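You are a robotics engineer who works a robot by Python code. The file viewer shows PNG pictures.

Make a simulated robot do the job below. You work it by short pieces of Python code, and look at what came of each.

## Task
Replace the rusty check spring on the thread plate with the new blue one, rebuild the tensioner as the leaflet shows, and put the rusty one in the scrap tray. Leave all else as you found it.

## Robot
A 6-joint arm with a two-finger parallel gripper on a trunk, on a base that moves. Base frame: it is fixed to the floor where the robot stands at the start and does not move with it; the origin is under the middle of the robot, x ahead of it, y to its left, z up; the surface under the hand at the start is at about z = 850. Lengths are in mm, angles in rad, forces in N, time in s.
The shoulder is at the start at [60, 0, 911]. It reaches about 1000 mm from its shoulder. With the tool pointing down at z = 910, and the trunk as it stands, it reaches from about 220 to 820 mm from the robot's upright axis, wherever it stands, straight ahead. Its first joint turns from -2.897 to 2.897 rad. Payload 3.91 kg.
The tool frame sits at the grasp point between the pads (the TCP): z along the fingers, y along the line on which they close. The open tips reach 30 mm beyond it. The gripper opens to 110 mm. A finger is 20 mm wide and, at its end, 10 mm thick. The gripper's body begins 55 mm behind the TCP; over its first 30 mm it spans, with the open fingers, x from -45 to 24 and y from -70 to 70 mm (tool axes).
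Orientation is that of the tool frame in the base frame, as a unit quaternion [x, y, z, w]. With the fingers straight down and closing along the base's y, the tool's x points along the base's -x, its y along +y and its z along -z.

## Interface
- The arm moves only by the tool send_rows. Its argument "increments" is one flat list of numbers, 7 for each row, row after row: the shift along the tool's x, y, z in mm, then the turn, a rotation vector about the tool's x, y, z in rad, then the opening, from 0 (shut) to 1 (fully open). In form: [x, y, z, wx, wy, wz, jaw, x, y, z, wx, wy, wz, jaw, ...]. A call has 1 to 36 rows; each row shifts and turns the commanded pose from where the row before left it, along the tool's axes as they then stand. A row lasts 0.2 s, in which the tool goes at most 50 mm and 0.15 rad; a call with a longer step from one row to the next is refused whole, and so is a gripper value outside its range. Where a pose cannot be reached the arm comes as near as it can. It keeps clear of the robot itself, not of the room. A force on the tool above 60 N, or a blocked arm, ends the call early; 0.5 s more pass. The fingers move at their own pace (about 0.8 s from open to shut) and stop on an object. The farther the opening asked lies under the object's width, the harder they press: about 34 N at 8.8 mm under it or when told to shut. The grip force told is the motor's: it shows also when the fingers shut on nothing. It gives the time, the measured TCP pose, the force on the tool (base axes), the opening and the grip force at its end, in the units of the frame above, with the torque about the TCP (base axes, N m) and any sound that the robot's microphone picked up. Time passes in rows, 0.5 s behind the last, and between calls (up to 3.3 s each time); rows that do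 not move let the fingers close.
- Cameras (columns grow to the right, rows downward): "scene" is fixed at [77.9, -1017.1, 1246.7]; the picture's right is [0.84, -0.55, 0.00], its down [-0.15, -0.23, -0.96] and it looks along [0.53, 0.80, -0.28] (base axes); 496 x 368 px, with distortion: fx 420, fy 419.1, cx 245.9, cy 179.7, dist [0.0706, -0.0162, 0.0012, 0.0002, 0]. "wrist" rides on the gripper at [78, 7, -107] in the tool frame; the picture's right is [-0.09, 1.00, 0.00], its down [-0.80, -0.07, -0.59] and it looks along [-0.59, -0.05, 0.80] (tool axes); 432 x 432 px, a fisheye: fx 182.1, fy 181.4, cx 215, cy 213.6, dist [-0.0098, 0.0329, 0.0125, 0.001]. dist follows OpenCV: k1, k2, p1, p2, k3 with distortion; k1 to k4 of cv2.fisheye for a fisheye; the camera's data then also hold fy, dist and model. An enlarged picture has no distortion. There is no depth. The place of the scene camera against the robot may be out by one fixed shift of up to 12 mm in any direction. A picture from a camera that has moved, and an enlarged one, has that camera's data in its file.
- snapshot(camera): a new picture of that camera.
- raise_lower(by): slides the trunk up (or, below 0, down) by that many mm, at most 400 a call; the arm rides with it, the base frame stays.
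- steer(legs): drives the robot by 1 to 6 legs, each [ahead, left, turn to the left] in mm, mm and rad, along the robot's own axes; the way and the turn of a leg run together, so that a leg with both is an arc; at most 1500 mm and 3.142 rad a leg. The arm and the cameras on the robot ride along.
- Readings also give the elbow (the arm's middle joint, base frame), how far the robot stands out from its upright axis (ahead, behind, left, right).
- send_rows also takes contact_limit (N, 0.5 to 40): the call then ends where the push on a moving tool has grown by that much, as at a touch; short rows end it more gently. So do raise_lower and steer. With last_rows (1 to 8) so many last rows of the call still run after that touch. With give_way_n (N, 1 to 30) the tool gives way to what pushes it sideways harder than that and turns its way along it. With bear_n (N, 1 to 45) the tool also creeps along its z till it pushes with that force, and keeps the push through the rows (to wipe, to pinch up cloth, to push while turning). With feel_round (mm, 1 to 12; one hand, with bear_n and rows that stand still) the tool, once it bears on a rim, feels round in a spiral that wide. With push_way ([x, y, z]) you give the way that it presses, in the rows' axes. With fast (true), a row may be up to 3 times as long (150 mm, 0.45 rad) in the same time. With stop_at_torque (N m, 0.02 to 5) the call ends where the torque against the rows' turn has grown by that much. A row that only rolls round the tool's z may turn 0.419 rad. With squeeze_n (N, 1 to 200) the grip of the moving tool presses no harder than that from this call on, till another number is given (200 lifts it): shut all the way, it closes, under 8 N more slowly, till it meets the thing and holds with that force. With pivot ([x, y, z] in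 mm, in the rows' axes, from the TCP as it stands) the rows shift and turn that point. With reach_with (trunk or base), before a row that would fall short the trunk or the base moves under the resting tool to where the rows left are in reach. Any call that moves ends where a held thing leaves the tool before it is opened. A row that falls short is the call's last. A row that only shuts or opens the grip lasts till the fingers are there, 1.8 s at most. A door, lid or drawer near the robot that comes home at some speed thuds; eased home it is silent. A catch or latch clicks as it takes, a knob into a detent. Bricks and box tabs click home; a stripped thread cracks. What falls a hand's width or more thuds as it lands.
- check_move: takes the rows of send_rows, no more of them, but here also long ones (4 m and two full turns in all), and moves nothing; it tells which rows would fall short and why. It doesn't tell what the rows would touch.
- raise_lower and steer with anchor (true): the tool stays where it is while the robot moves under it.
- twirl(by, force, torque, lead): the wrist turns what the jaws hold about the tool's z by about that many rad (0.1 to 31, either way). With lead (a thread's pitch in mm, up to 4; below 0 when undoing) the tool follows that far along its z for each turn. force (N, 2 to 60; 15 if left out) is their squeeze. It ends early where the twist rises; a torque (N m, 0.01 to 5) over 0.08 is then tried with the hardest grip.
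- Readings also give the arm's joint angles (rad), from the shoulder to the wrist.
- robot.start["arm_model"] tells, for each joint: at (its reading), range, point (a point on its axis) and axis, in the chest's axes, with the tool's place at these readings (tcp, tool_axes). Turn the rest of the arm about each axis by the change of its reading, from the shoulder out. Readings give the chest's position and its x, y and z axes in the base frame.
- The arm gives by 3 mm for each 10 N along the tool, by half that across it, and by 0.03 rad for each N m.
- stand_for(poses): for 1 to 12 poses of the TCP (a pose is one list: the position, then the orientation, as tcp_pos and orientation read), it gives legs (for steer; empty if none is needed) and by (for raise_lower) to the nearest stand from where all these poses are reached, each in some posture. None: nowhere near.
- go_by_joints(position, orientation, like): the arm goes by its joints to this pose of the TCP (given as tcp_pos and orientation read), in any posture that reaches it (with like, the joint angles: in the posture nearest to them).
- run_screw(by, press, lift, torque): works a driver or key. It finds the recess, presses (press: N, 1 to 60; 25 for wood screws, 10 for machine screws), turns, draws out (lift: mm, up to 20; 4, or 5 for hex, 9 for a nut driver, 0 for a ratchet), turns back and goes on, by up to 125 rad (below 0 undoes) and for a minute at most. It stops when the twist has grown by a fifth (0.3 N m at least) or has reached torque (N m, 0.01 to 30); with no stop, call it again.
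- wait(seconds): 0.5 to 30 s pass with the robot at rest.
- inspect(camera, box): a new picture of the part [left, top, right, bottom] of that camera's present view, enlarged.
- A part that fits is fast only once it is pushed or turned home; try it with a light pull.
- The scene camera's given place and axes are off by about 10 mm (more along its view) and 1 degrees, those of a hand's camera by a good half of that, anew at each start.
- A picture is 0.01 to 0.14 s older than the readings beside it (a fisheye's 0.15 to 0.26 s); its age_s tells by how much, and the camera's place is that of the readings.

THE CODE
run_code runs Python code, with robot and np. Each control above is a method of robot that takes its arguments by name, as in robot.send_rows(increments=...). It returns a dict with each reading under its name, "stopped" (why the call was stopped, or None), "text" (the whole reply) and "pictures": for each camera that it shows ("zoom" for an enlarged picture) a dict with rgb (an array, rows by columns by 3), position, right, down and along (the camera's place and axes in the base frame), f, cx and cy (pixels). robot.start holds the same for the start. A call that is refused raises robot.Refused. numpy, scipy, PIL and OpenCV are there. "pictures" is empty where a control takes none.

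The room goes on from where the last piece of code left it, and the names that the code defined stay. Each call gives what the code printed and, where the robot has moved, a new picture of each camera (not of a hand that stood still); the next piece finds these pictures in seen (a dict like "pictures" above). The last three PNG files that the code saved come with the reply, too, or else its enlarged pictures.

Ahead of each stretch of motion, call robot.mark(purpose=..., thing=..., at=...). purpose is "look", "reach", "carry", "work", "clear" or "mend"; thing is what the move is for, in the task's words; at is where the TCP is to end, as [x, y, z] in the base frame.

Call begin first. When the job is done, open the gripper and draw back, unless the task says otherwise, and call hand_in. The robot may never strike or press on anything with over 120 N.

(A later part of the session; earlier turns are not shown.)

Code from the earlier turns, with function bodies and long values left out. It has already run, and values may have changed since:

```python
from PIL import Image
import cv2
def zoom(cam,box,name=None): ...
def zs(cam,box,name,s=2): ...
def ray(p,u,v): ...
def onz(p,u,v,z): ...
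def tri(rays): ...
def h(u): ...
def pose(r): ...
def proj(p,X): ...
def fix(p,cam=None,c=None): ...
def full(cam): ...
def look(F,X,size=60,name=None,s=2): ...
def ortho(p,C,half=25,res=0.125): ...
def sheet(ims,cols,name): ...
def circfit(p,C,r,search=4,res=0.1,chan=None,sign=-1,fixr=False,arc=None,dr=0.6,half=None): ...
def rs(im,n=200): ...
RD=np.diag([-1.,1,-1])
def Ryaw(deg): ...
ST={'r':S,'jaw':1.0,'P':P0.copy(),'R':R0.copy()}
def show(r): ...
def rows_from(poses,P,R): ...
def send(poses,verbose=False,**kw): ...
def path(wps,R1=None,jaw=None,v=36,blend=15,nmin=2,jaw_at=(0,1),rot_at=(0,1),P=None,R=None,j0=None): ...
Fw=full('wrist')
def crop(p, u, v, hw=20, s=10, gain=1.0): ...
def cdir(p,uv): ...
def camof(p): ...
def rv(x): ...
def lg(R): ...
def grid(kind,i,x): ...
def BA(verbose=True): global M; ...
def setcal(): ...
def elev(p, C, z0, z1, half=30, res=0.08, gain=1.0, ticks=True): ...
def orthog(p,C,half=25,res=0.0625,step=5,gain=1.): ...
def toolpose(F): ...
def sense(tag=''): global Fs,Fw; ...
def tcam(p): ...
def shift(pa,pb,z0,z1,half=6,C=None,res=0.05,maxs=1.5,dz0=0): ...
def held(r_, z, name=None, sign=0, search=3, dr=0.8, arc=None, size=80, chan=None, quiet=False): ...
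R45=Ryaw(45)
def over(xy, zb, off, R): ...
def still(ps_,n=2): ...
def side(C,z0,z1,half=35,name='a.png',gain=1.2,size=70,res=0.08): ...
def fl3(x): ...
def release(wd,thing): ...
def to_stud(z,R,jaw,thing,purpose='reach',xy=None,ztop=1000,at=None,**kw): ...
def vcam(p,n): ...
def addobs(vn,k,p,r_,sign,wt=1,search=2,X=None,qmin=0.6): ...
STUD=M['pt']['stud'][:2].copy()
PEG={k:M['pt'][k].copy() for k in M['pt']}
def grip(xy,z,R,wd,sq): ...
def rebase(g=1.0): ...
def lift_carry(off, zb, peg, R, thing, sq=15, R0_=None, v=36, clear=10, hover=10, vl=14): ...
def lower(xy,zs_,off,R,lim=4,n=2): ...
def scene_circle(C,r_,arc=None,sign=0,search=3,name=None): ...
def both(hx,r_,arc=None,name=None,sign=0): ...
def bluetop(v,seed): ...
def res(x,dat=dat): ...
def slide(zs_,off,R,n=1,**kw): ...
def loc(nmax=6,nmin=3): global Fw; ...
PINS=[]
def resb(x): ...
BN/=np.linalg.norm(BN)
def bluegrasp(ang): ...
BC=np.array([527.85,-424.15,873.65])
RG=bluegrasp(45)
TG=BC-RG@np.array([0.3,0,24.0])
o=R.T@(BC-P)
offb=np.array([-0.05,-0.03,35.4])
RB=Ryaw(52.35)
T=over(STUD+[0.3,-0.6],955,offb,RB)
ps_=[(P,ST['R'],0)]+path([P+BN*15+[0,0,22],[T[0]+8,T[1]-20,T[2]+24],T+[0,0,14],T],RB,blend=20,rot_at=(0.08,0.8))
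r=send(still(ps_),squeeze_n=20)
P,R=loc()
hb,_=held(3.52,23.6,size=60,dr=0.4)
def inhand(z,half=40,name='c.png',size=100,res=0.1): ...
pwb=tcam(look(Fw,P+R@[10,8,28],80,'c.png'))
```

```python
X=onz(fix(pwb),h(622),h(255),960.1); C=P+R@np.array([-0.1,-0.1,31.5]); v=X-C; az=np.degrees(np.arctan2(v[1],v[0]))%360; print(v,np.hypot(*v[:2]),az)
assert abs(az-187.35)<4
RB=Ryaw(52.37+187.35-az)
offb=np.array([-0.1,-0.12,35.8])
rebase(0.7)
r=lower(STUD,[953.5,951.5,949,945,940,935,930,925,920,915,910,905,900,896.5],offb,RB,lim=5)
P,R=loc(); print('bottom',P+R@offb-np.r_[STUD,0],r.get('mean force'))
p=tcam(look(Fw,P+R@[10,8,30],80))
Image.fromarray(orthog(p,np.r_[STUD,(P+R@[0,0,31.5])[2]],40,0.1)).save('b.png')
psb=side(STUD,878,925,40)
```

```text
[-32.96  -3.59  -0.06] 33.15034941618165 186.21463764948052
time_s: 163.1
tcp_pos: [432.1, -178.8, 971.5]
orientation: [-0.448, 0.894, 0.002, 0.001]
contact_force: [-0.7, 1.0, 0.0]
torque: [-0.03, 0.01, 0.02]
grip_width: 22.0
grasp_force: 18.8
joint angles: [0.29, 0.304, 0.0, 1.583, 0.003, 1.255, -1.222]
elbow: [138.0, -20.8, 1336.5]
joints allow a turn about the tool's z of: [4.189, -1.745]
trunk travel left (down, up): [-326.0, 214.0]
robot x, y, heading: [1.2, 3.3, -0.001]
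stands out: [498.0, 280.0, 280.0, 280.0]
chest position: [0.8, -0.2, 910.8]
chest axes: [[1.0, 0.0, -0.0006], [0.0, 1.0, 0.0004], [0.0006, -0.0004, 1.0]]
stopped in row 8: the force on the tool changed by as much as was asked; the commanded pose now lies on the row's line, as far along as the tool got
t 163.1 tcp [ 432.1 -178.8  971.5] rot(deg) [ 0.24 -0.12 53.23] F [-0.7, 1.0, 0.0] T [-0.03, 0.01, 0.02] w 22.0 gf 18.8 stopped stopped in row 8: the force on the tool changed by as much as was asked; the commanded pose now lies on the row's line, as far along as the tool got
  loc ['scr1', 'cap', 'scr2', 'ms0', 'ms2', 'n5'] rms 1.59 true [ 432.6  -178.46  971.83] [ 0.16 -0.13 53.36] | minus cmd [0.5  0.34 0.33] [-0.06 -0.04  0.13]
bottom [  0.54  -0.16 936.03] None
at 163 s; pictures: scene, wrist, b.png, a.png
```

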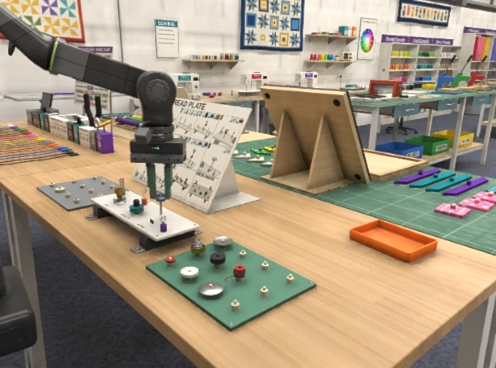

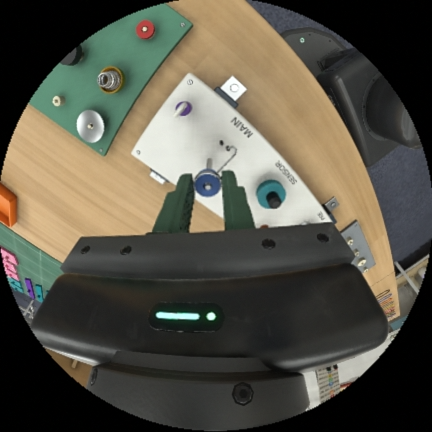

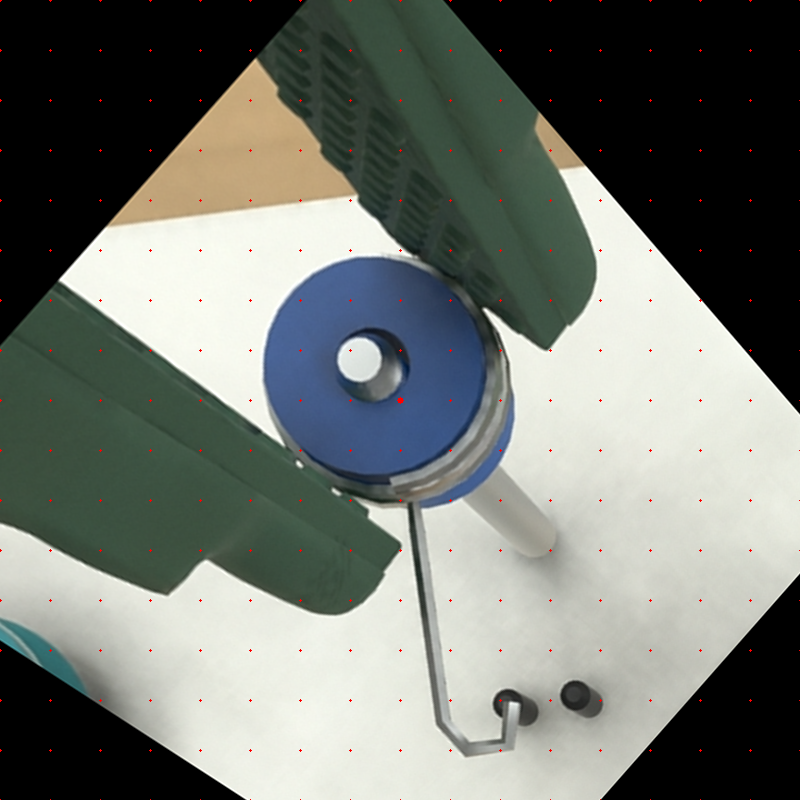

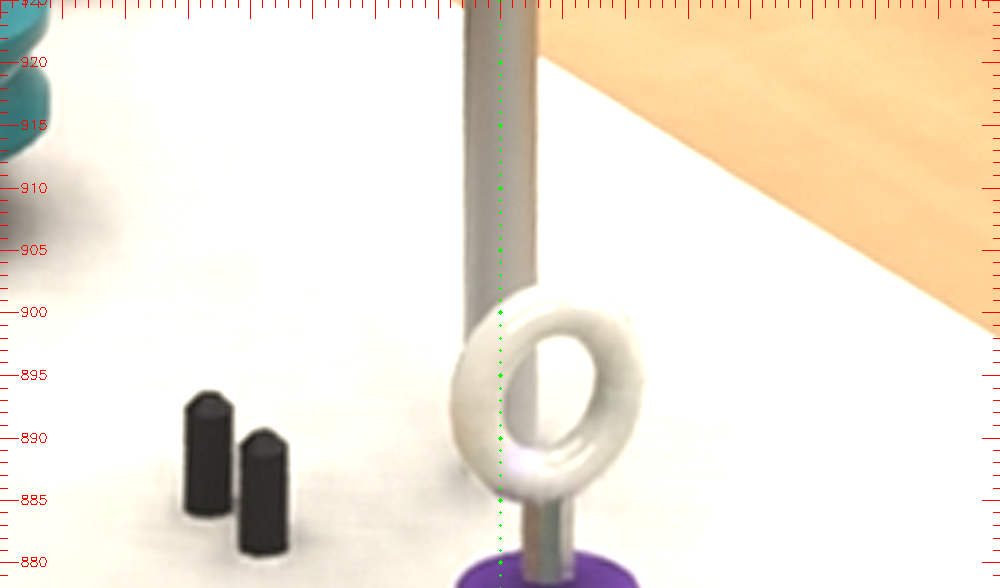

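```python
psb=side(STUD,925,960,22,res=0.045,size=45)
hb,_=held(10.03,23.8,'b.png',size=60,dr=0.4,chan=[-1,0,1],sign=-1)
print('stud in tool',R.T@(M['pt']['stud']-P)); held(2.02,(R.T@(M['pt']['stud']-P))[2],size=50,dr=0.4,sign=-1)
```

```text
held [-0.09 -0.1  23.8 ] r 10.25 q 0.72 by size [ 1.34  0.13 21.06]
stud in tool [ 0.04  0.43 20.94]
held [ 0.1   0.42 20.94] r 2.01 q 1.00 by size [-0.37  0.35 21.81]
at 163 s; pictures: a.png, b.png
```

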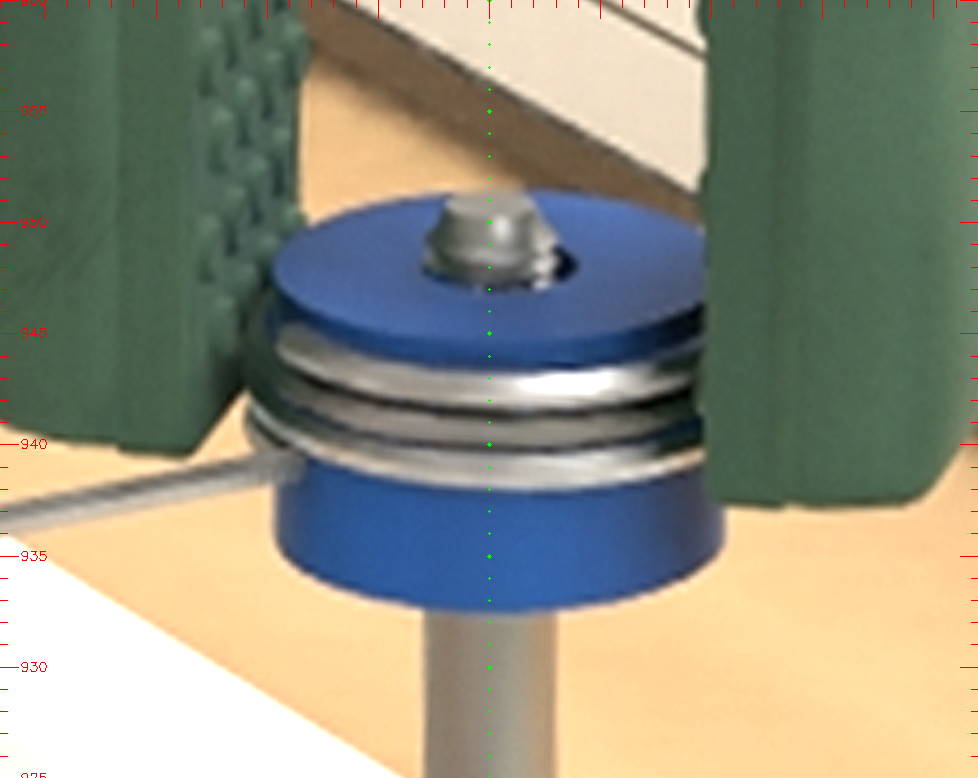

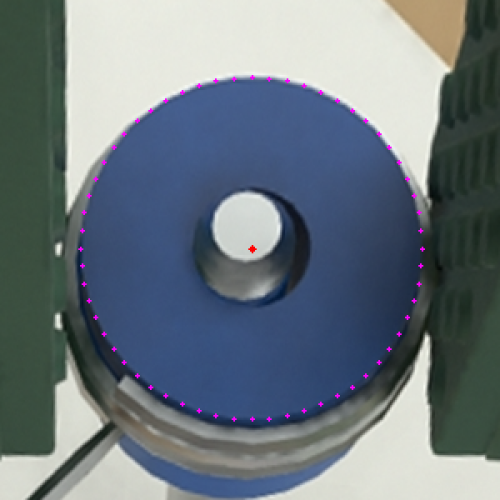

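```python
rebase(1.0); ST['P']+=np.array([0.12,-0.12,0])
r=lower(STUD,[935,931,926,921,916,911,906,901,897.5,896],offb,RB,lim=9)
P,R=loc(); print('bottom',P+R@offb-np.r_[STUD,0],r.get('mean force'))
p=tcam(look(Fw,P+R@[10,8,30],80))
im=orthog(p,np.r_[STUD,(P+R@[0,0,31.5])[2]],40,0.1)
for Y in PINS: cv2.circle(im,(int(400-(Y[1]-STUD[1])*10),int(400-(Y[0]-STUD[0])*10)),20,(0,200,0),1)
Image.fromarray(im).save('b.png')
psb=side(STUD,878,925,40)
```

```text
t 165.6 tcp [ 431.6 -178.4  933. ] rot(deg) [ 0.    0.24 53.33] F [0.2, 0.0, -1.2] T [0.0, 0.02, -0.01] w 22.0 gf 18.7 stopped None
  loc ['scr1', 'scr2', 'ms0', 'ms2'] rms 1.42 true [ 431.94 -177.91  932.81] [ 0.07  0.36 53.32] | minus cmd [-0.14  0.27  1.01] [-0.1   0.34 -0.18]
bottom [ -0.35   0.21 897.  ] [0.01, 0.18, -0.33]
at 166 s; pictures: scene, wrist, b.png, a.png
```

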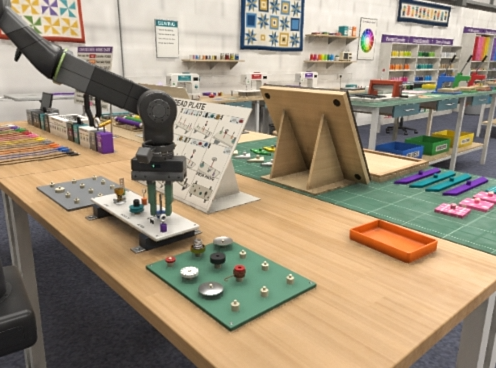

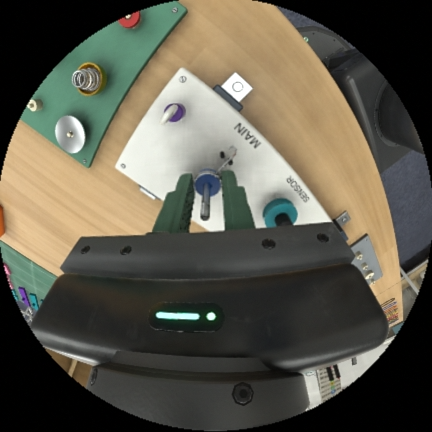

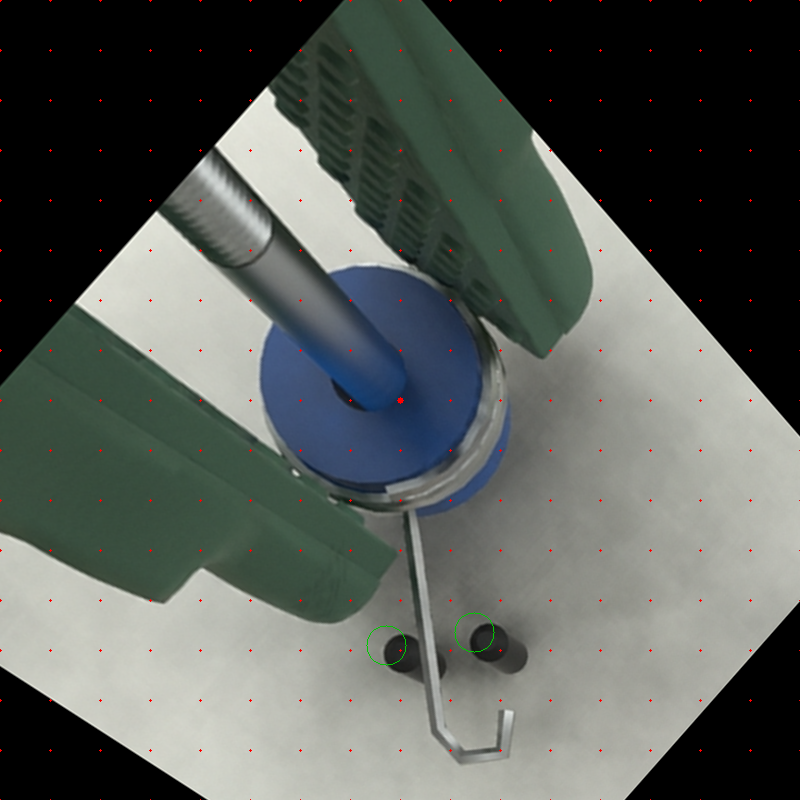

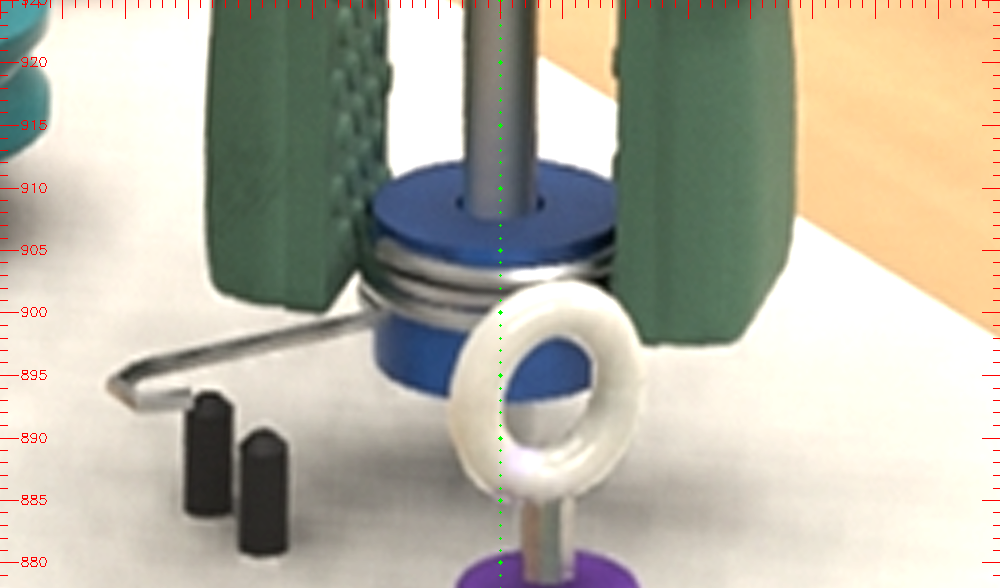

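```python
rebase(0.5)
r=lower(STUD,[895,892,889.5,888,887.0],offb,RB,lim=6)
P,R=loc(); print('bottom',P+R@offb-np.r_[STUD,0],r.get('mean force'))
p=tcam(look(Fw,P+R@[10,8,30],80,'b.png'))
psb=side(STUD,878,925,40)
p=side(PEG['n7'],850,905,name='c.png')
```

```text
t 167.2 tcp [ 431.7 -179.5  923.9] rot(deg) [-0.36  0.12 53.74] F [-0.3, -0.2, 2.5] T [0.02, 0.0, -0.01] w 22.0 gf 19.4 stopped None
  loc ['scr1', 'scr2', 'ms2'] rms 0.20 true [ 431.75 -178.05  923.29] [-0.38  0.08 53.88] | minus cmd [-0.34  0.12  0.49] [-0.36 -0.1   0.37]
bottom [ -0.28  -0.1  887.49] [0.02, 0.19, 1.11]
at 167 s; pictures: scene, wrist, b.png, a.png, c.png
```

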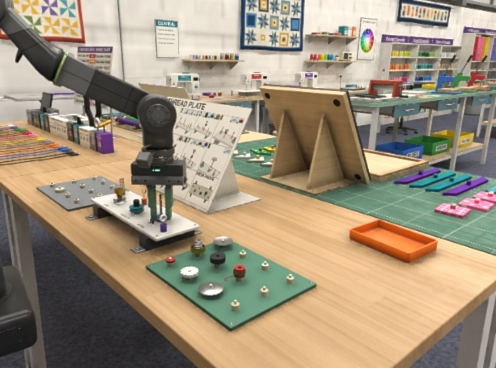

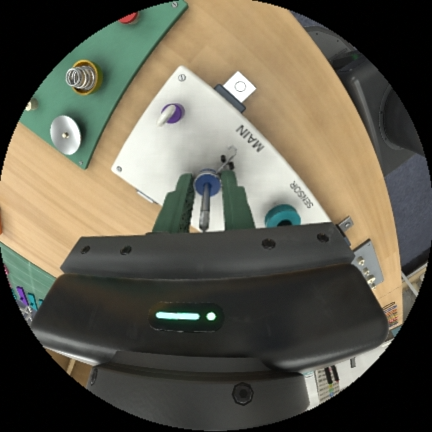

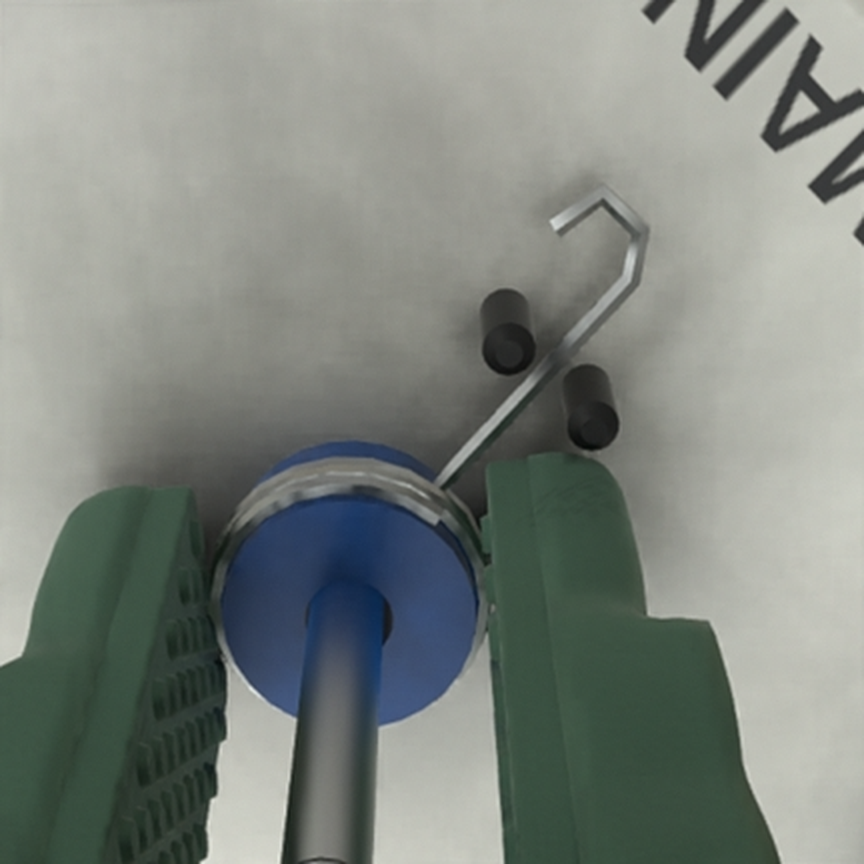

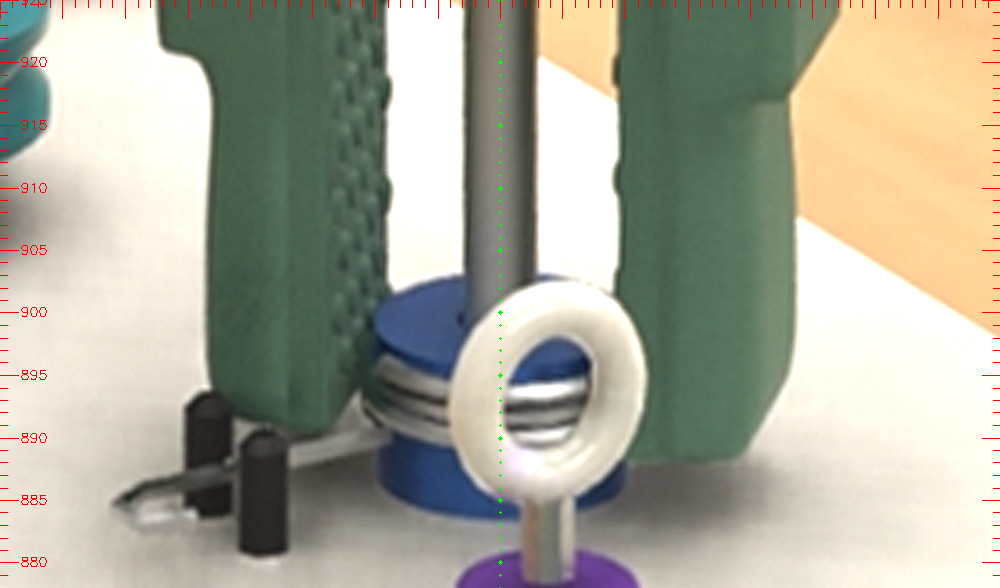

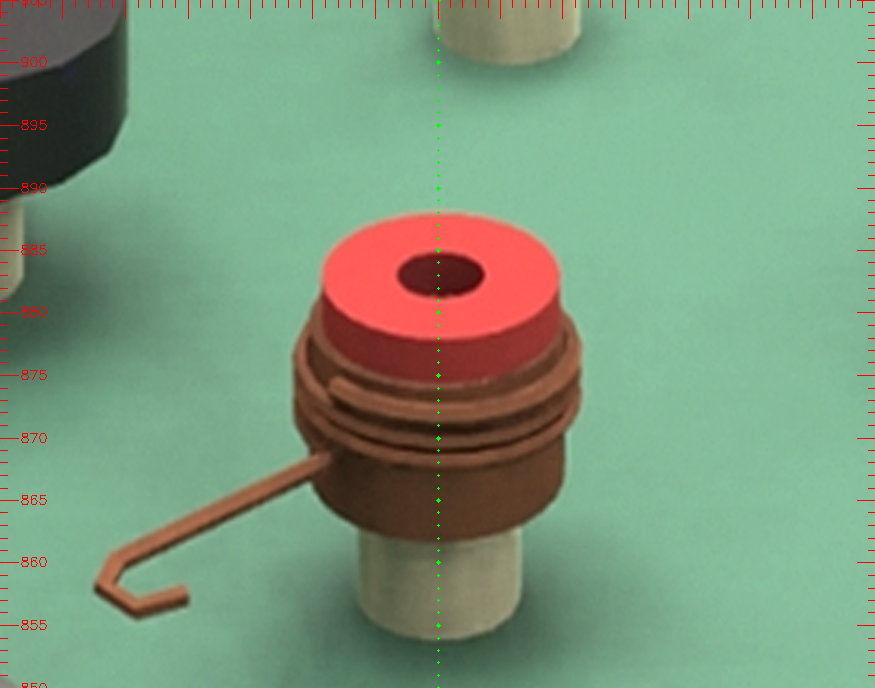

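```python
rebase(0.3)
robot.mark(purpose='clear',thing='new blue check spring',at=fl3([*STUD,990]))
r=send([(ST['P'].copy(),ST['R'],31/110)]*2); loc()
def to_peg(xy,z,R,jaw,thing,zfinal=None,ztop=1003,**kw):
    robot.mark(purpose='reach',thing=thing,at=fl3([*xy[:2],z if zfinal is None else zfinal]))
    P=ST['P']
    ps_=path([[P[0],P[1],ztop],[xy[0],xy[1],z+50],[xy[0],xy[1],z]],R,jaw=jaw,blend=18,rot_at=(0.35,0.8),jaw_at=(0.4,0.45))
    return send(still(ps_),**kw)
r=to_peg(PEG['n7']+[0.6,0.7,0],911,R45,30,'red felt washer on the rusty spring',910)
P,R=loc(); print('tips',P+R@[0,0,30]-np.r_[PEG['n7'][:2],0])
zf_=(R.T@(np.r_[PEG['n7'][:2],882.9]-P))[2]
hf,_=held(3.52,zf_,size=60,dr=0.4); t=both(hf,3.52)
p=side(PEG['n7'],855,905,28,res=0.06,size=55)
p=side(STUD,878,925,40,name='b.png')
```

```text
t 168.6 tcp [ 431.5 -179.4  923.4] rot(deg) [-0.24  0.12 53.74] F [0.1, -0.3, 0.2] T [-0.02, 0.01, 0.01] w 31.1 gf 0.0 stopped None
  loc ['scr1', 'scr2', 'ms2'] rms 0.15 true [ 431.89 -178.21  922.8 ] [-0.31  0.11 53.88] | minus cmd [-0.09 -0.07 -0.15] [-0.21 -0.    0.26]
t 172.5 tcp [ 463.5 -449.4  910.1] rot(deg) [-0.24  0.12 45.18] F [0.1, 0.3, 0.0] T [-0.02, 0.03, -0.02] w 31.1 gf 0.1 stopped None
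  loc ['n9', 'n10', 'ms9', 'n11', 'ms11'] rms 1.29 true [ 463.79 -450.56  910.69] [-0.31  0.28 45.04] | minus cmd [ 0.3  -0.22 -0.31] [-0.39  0.14  0.04]
tips [  0.83   0.28 880.69]
held [ 0.78  0.21 27.8 ] r 3.53 q 1.00 by size [ 0.97  0.24 27.42]
  both: world [ 462.96 -451.18  883.02] tool [ 0.84  0.23 27.68] gap 0.03 q 1.00
at 173 s; pictures: scene, wrist, a.png, b.png
```

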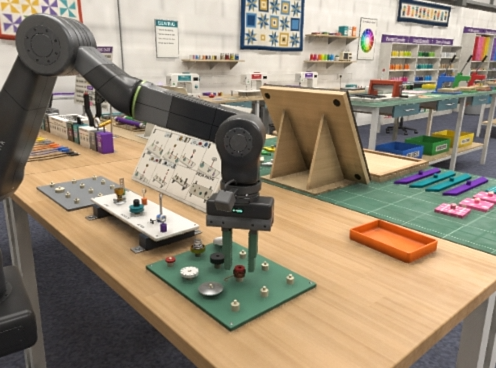

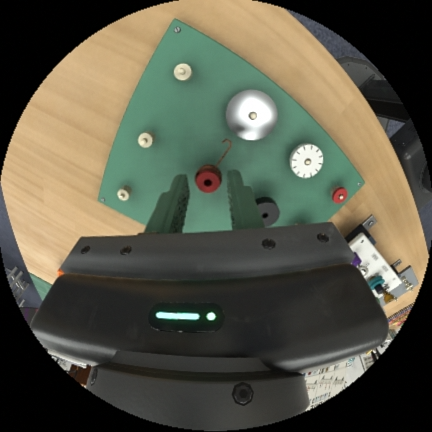

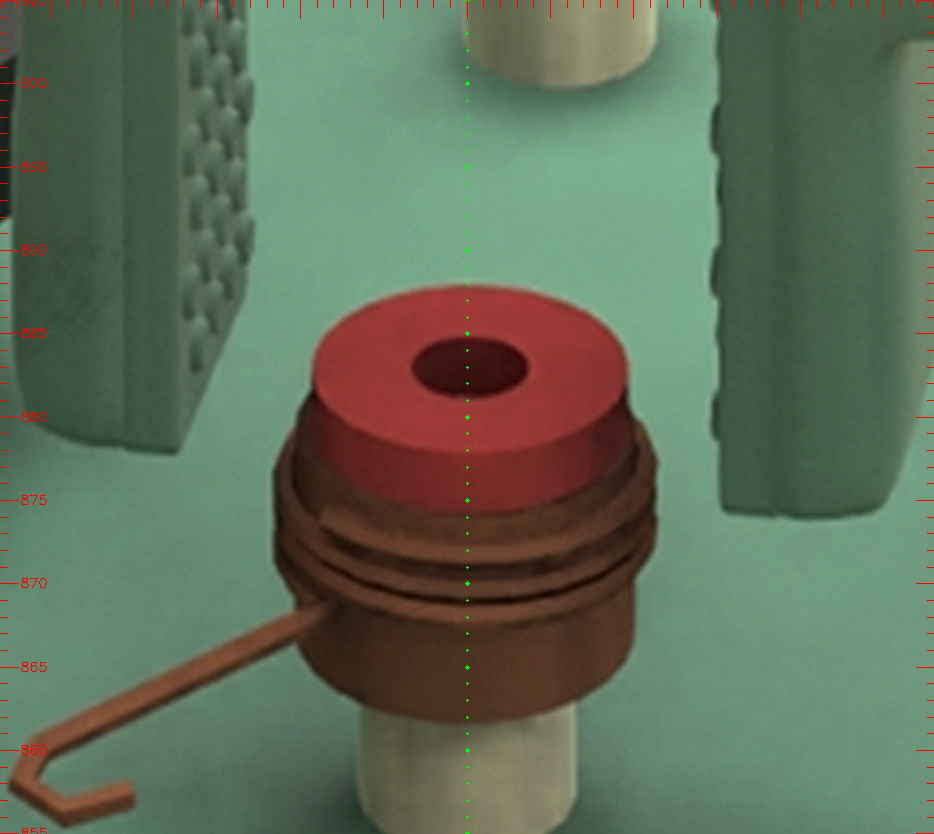

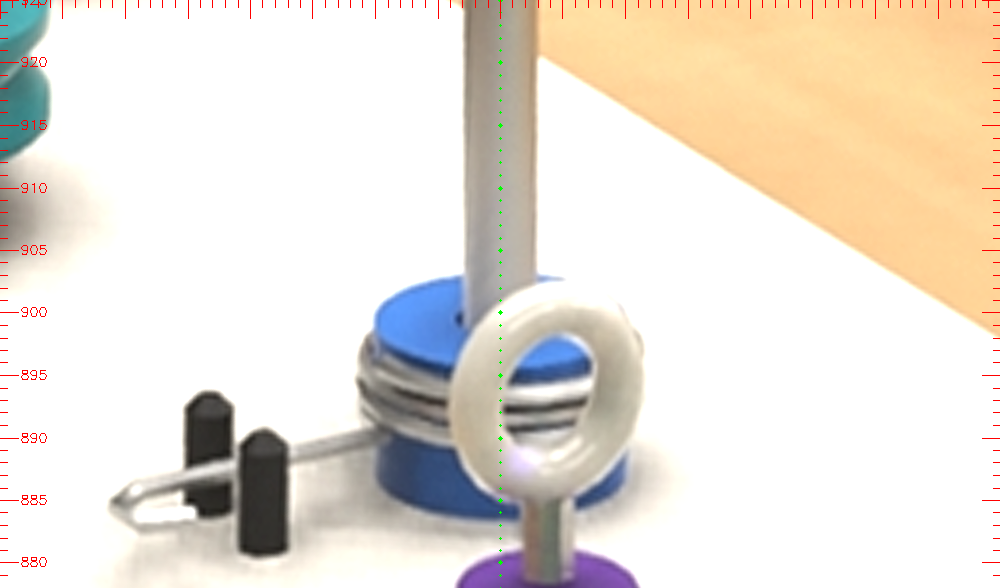

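```python
rebase(0.7)
r=grip([462.96,-451.18],910.1,R45,19,7)
P,R=loc(); print('tips',P+R@[0,0,30]-np.r_[PEG['n7'][:2],0])
zf_=(R.T@(np.r_[PEG['n7'][:2],883.0]-P))[2]
hf,_=held(3.52,zf_,size=60,dr=0.4); t=both(hf,3.52)
p=side(PEG['n7'],855,905,28,res=0.06,size=55)
```

```text
t 174.6 tcp [ 462.3 -450.   910. ] rot(deg) [ 0.47 -0.24 45.18] F [-0.5, -0.6, -0.8] T [0.02, 0.0, 0.03] w 18.0 gf 7.3 stopped None
  loc ['n9', 'n10', 'ms9', 'n11', 'ms11'] rms 1.21 true [ 463.72 -452.32  910.13] [ 0.3  -0.03 45.07] | minus cmd [ 0.76 -1.14  0.03] [0.28 0.08 0.07]
tips [  0.79  -1.13 880.13]
held [-0.   -0.11 27.13] r 3.52 q 1.00 by size [-0.02 -0.11 27.17]
  both: world [ 463.07 -452.37  883.78] tool [ 0.55  0.3  26.35] gap 0.73 q 1.00
at 175 s; pictures: scene, wrist, a.png
```

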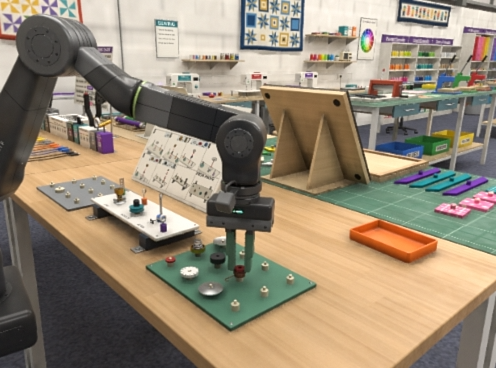

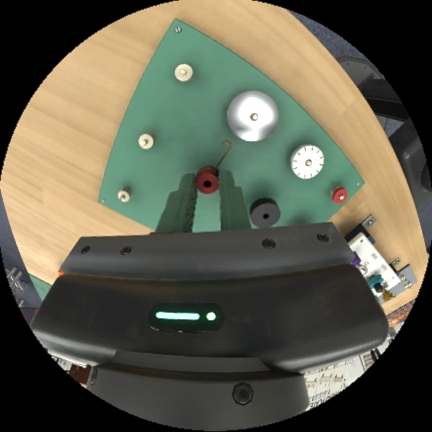

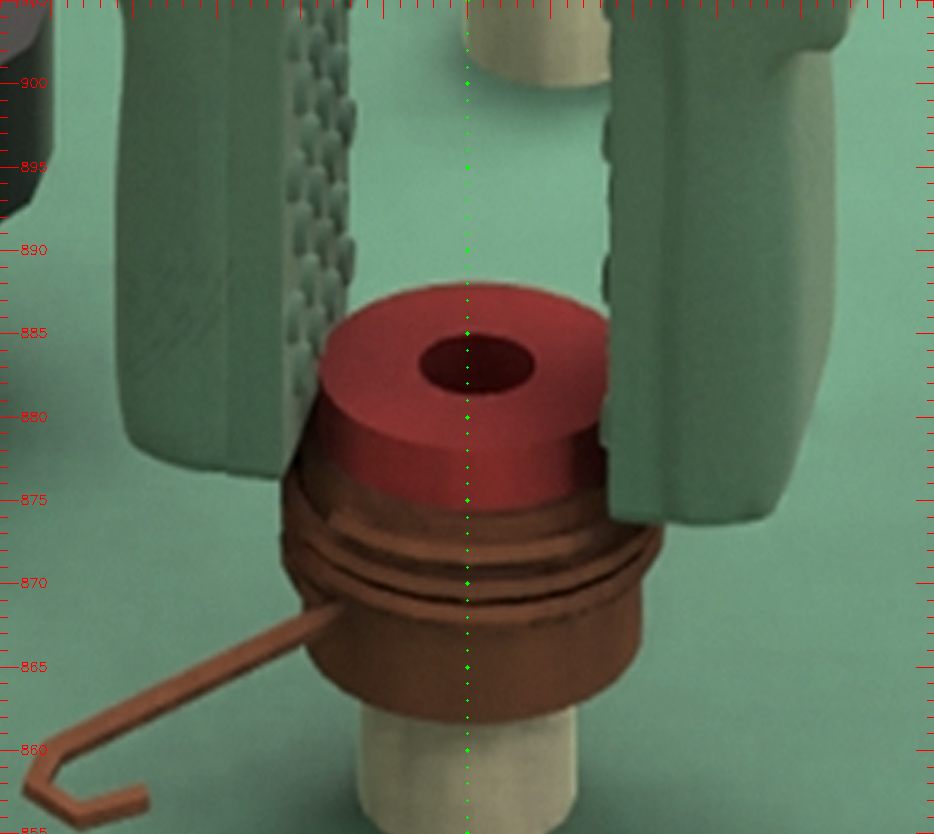

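```python
offf=np.array([0,-0.1,30.7])
robot.mark(purpose='carry',thing='red felt washer onto the main stud',at=fl3(over(STUD,899.3,offf,R45)))
P0_=ST['P'].copy()
r=send(still([(P0_+[0,0,dz],R45,0) for dz in (0,1.5,4)],1),squeeze_n=12)
P,R=loc()
hf,_=held(3.52,27.1,size=60,dr=0.4); t=both(hf,3.52)
p=side(PEG['n7'],855,905,28,res=0.06,size=55)
```

```text
t 175.5 tcp [ 462.5 -451.4  913.3] rot(deg) [ 0.35 -0.35 45.03] F [0.0, 0.1, -1.1] T [0.0, 0.01, 0.03] w 17.8 gf 9.3 stopped None
  loc ['n9', 'n10', 'ms9', 'n11', 'ms11'] rms 1.23 true [ 462.82 -451.24  912.81] [ 0.15 -0.11 45.06] | minus cmd [-0.14 -0.06 -1.29] [ 0.18 -0.04  0.06]
held [ 0.01 -0.12 27.1 ] r 3.51 q 1.00 by size [-0.09 -0.14 27.31]
  both: world [ 462.73 -451.7   886.83] tool [ 0.46 -0.31 25.98] gap 0.60 q 0.93
at 176 s; pictures: scene, wrist, a.png
```

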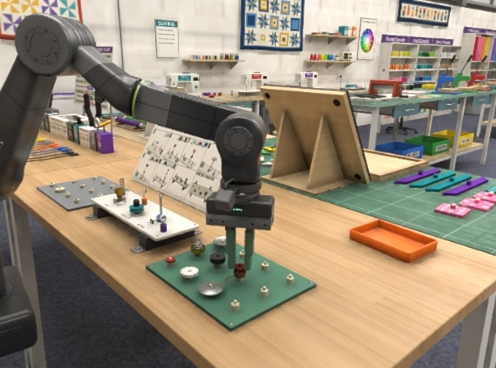

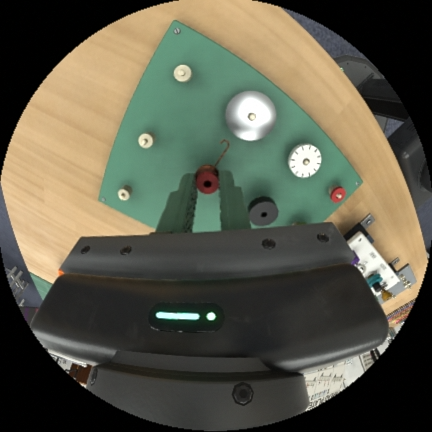

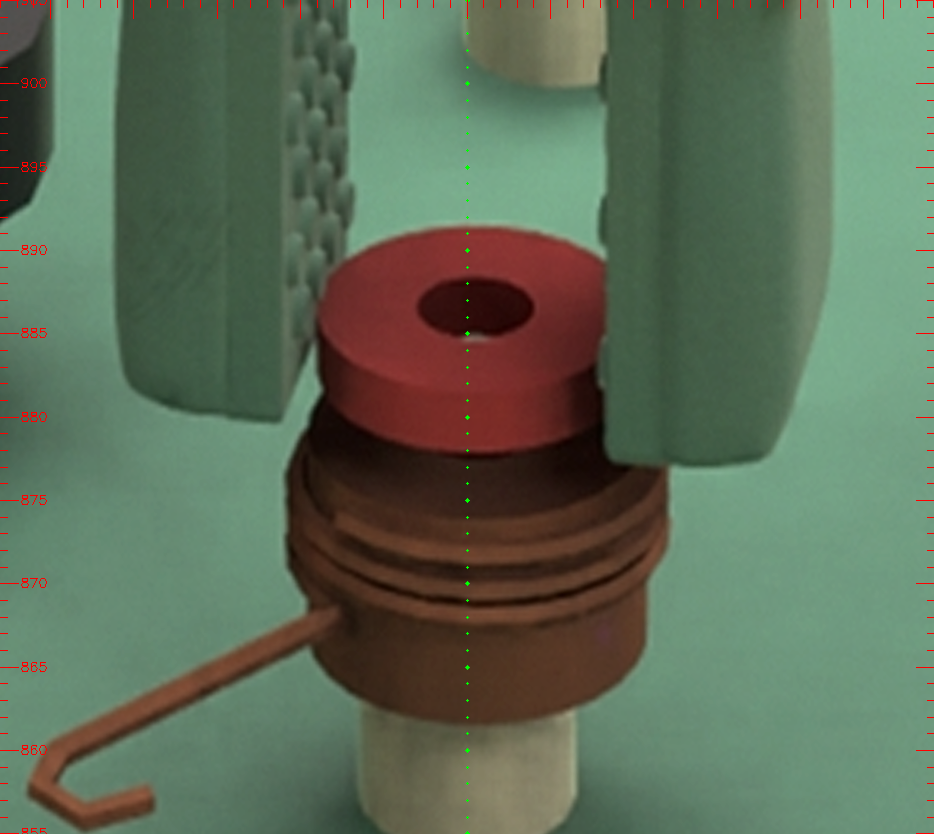

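```python
def carry_to_stud(off,R,hover=954.5,v=36,sq=None,bias=(0.3,-0.9),up=28):
    T=over(STUD+np.array(bias),hover,off,R); P=ST['P'].copy()
    ps_=path([P+[0,0,up],[T[0]+(P[0]-T[0])*0.1,T[1]-22,T[2]+20],T+[0,0,12],T],R,blend=16,v=v,rot_at=(0.1,0.8))
    kw={} if sq is None else dict(squeeze_n=sq)
    if sq is not None: ps_=[(P,ST['R'],0)]+ps_
    return send(still(ps_,3),**kw)
r=carry_to_stud(offf,R45)
P,R=loc()
hf,_=held(3.52,27.1,'b.png',size=60,dr=0.4); t=both(hf,3.52)
print('bottom',P+R@(t+[0,0,3.6])-np.r_[STUD,0])
p=side(STUD,938,975,25,res=0.05,size=50)
```

```text
t 179.6 tcp [ 432.1 -178.5  986.5] rot(deg) [ 0.24 -0.35 45.03] F [-0.6, -0.6, 0.6] T [0.07, 0.0, 0.02] w 17.8 gf 9.5 stopped None
  loc ['cap', 'scr1', 'scr2', 'ms0', 'ms2', 'n5'] rms 1.40 true [ 431.89 -178.36  986.9 ] [ 0.23 -0.27 45.11] | minus cmd [-0.59  0.64  1.7 ] [ 0.3  -0.15  0.11]
held [-0.01 -0.08 27.1 ] r 3.54 q 0.88 by size [ 0.29 -0.04 26.51]
  both: world [ 432.36 -178.16  959.37] tool [-0.32 -0.25 27.54] gap 0.29 q 0.86
bottom [  0.13   0.03 955.77]
at 180 s; pictures: scene, wrist, b.png, a.png
```

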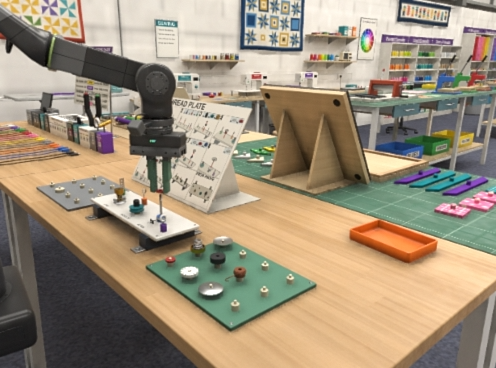

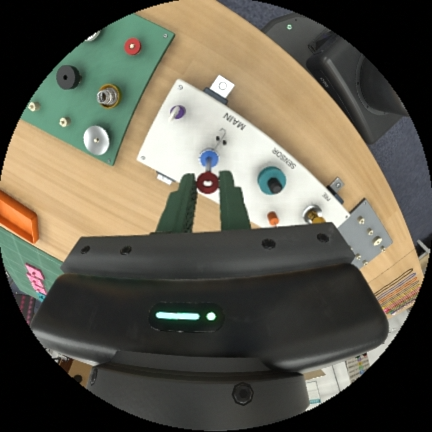

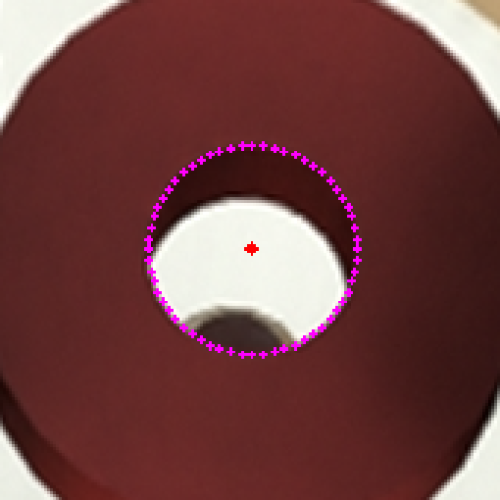

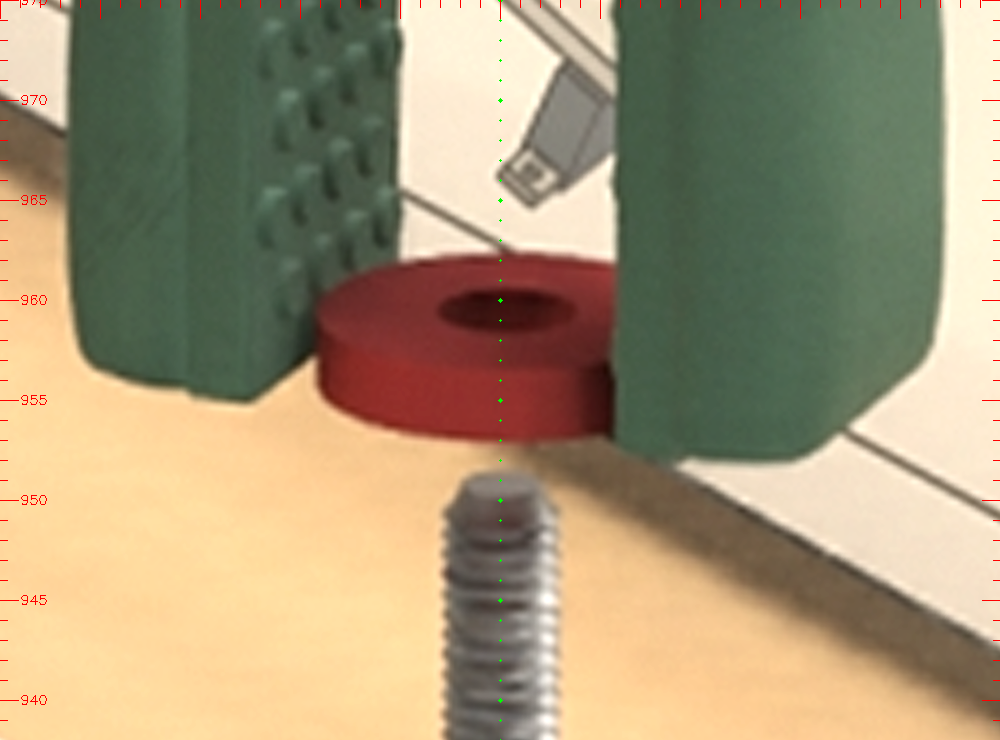

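```python
offf=t+[0,0,3.6]
rebase(0.8)
def down(zend): 
    z=[953.5,951.3,949]; n=int(np.ceil((949-zend-2)/5)); return z+list(np.linspace(949,zend+2,n+1)[1:])+[zend+0.6,zend]
r=lower(STUD,down(899.1),offf,R45,lim=7,n=3)
P,R=loc(); print('bottom',P+R@offf-np.r_[STUD,0],r.get('mean force'))
p=side(STUD,878,958,35)
p=look(Fw,P+R@[0,0,28],70,'b.png')
```

```text
t 183.4 tcp [ 431.8 -178.6  930.8] rot(deg) [ 0.    0.12 45.03] F [0.2, -0.1, 2.6] T [-0.01, -0.01, -0.01] w 17.8 gf 9.3 stopped None
  loc ['scr1', 'scr2', 'ms0', 'ms2', 'n5'] rms 1.66 true [ 432.1  -178.54  930.38] [ 0.02  0.17 45.11] | minus cmd [ 0.26 -0.32  0.15] [-0.04  0.16  0.11]
bottom [  0.18  -0.34 899.24] [-0.14, -0.2, 1.44]
at 183 s; pictures: scene, wrist, a.png, b.png
```

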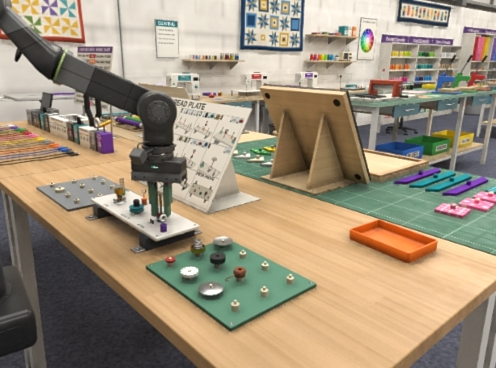

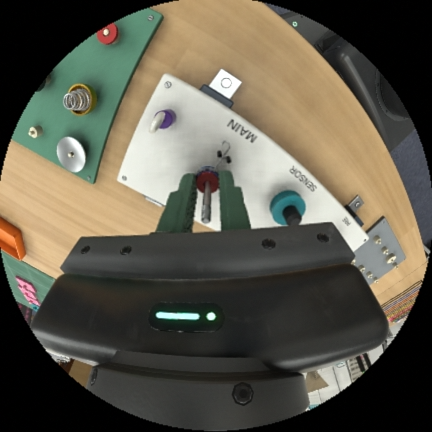

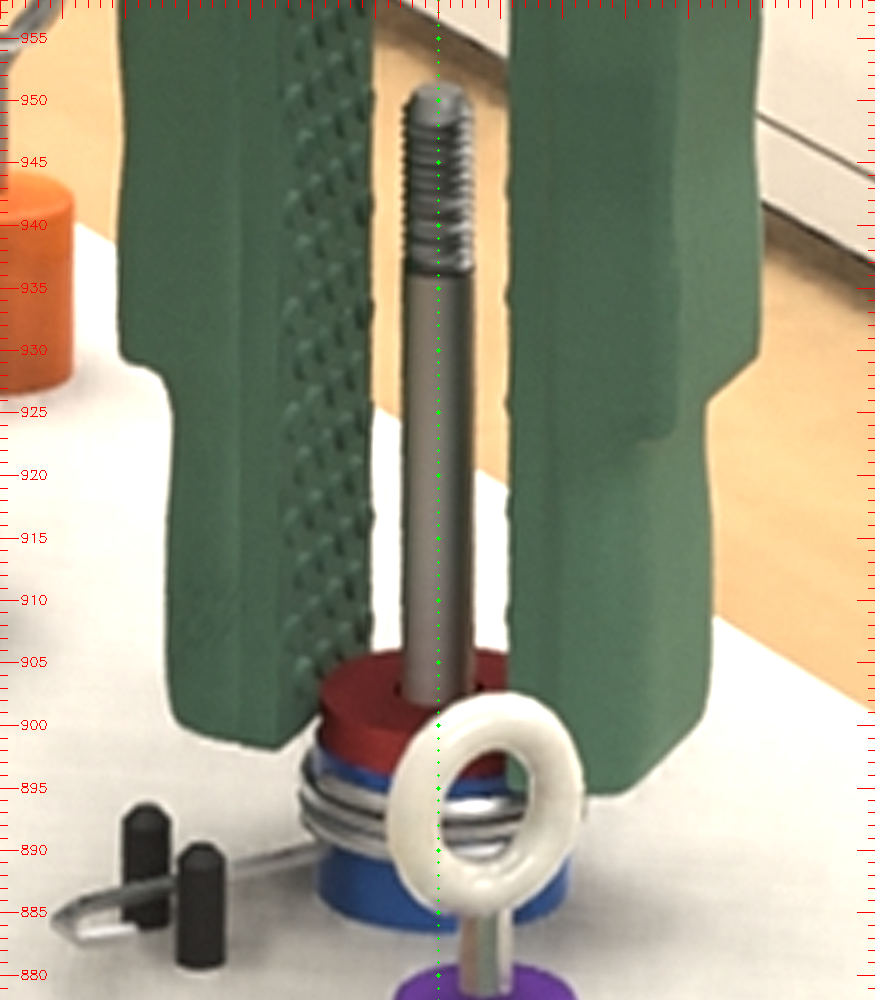

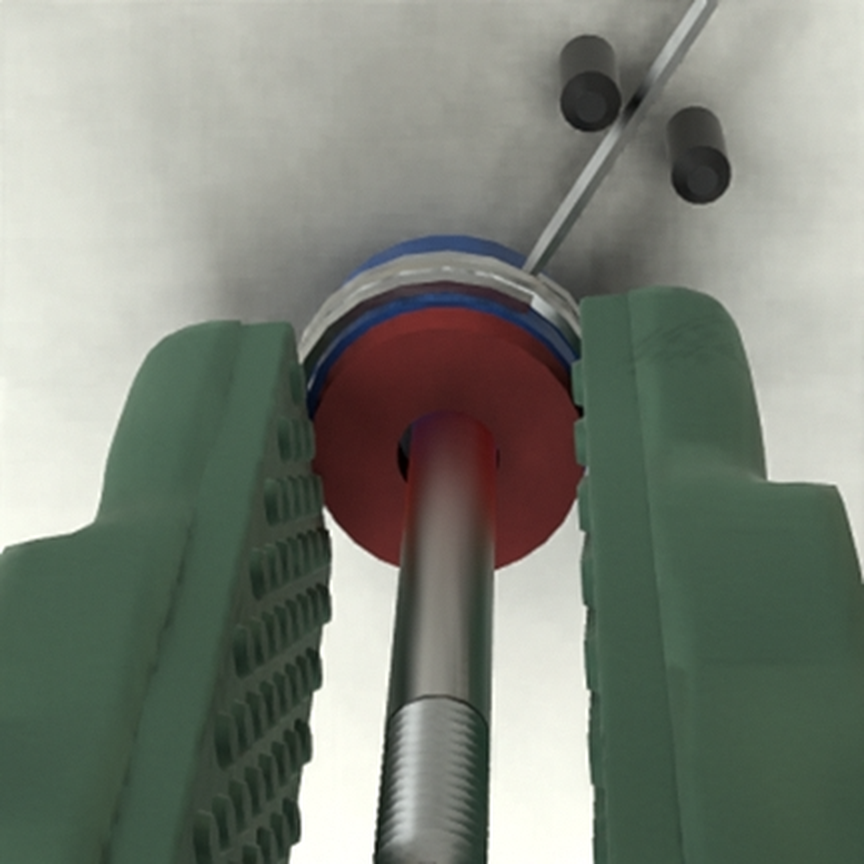

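```python
rebase(0.3)
release(30,'red felt washer')
r=to_peg(PEG['n6']+[0,0.7,0],892.5,R45,52,'lower tension disc')
def survey(peg,ztop,r_=3.52,**kw):
    P,R=loc(); print('tips',P+R@[0,0,30]-np.r_[PEG[peg][:2],0])
    z=(R.T@(np.r_[PEG[peg][:2],ztop]-P))[2]
    hx,_=held(r_,z,size=90 if r_>16 else 70,dr=0.4 if r_<5 else 0.7,**kw); X=P+R@hx; print('part',X,X-PEG[peg]); return X,hx
X,hx=survey('n6',866.9,21.1,name='c.png')
p=side(PEG['n6'],850,895,40)
p=side(STUD,878,925,40,name='b.png')
```

```text
t 184.2 tcp [ 431.4 -178.4  930.3] rot(deg) [ 0.    0.24 45.03] F [-1.0, -1.0, -0.1] T [-0.03, 0.02, -0.02] w 30.1 gf 0.2 stopped None
t 188.8 tcp [ 398.2 -459.7  891.7] rot(deg) [ 0.12  0.12 45.03] F [0.1, 1.0, 0.0] T [-0.02, 0.0, 0.03] w 52.0 gf 0.0 stopped None
  loc ['n9', 'ms9', 'n10'] rms 0.79 true [ 399.25 -459.79  891.39] [ 0.08  0.36 45.09] | minus cmd [-0.02 -1.37 -1.11] [-0.07  0.36  0.09]
tips [ -0.21  -0.71 861.39]
held [-0.41  0.63 24.49] r 21.10 q 0.98 by size [-0.41  0.63 24.49]
part [ 398.94 -459.08  866.9 ] [-0.33  0.03 -0.62]
at 189 s; pictures: scene, wrist, c.png, a.png, b.png
```

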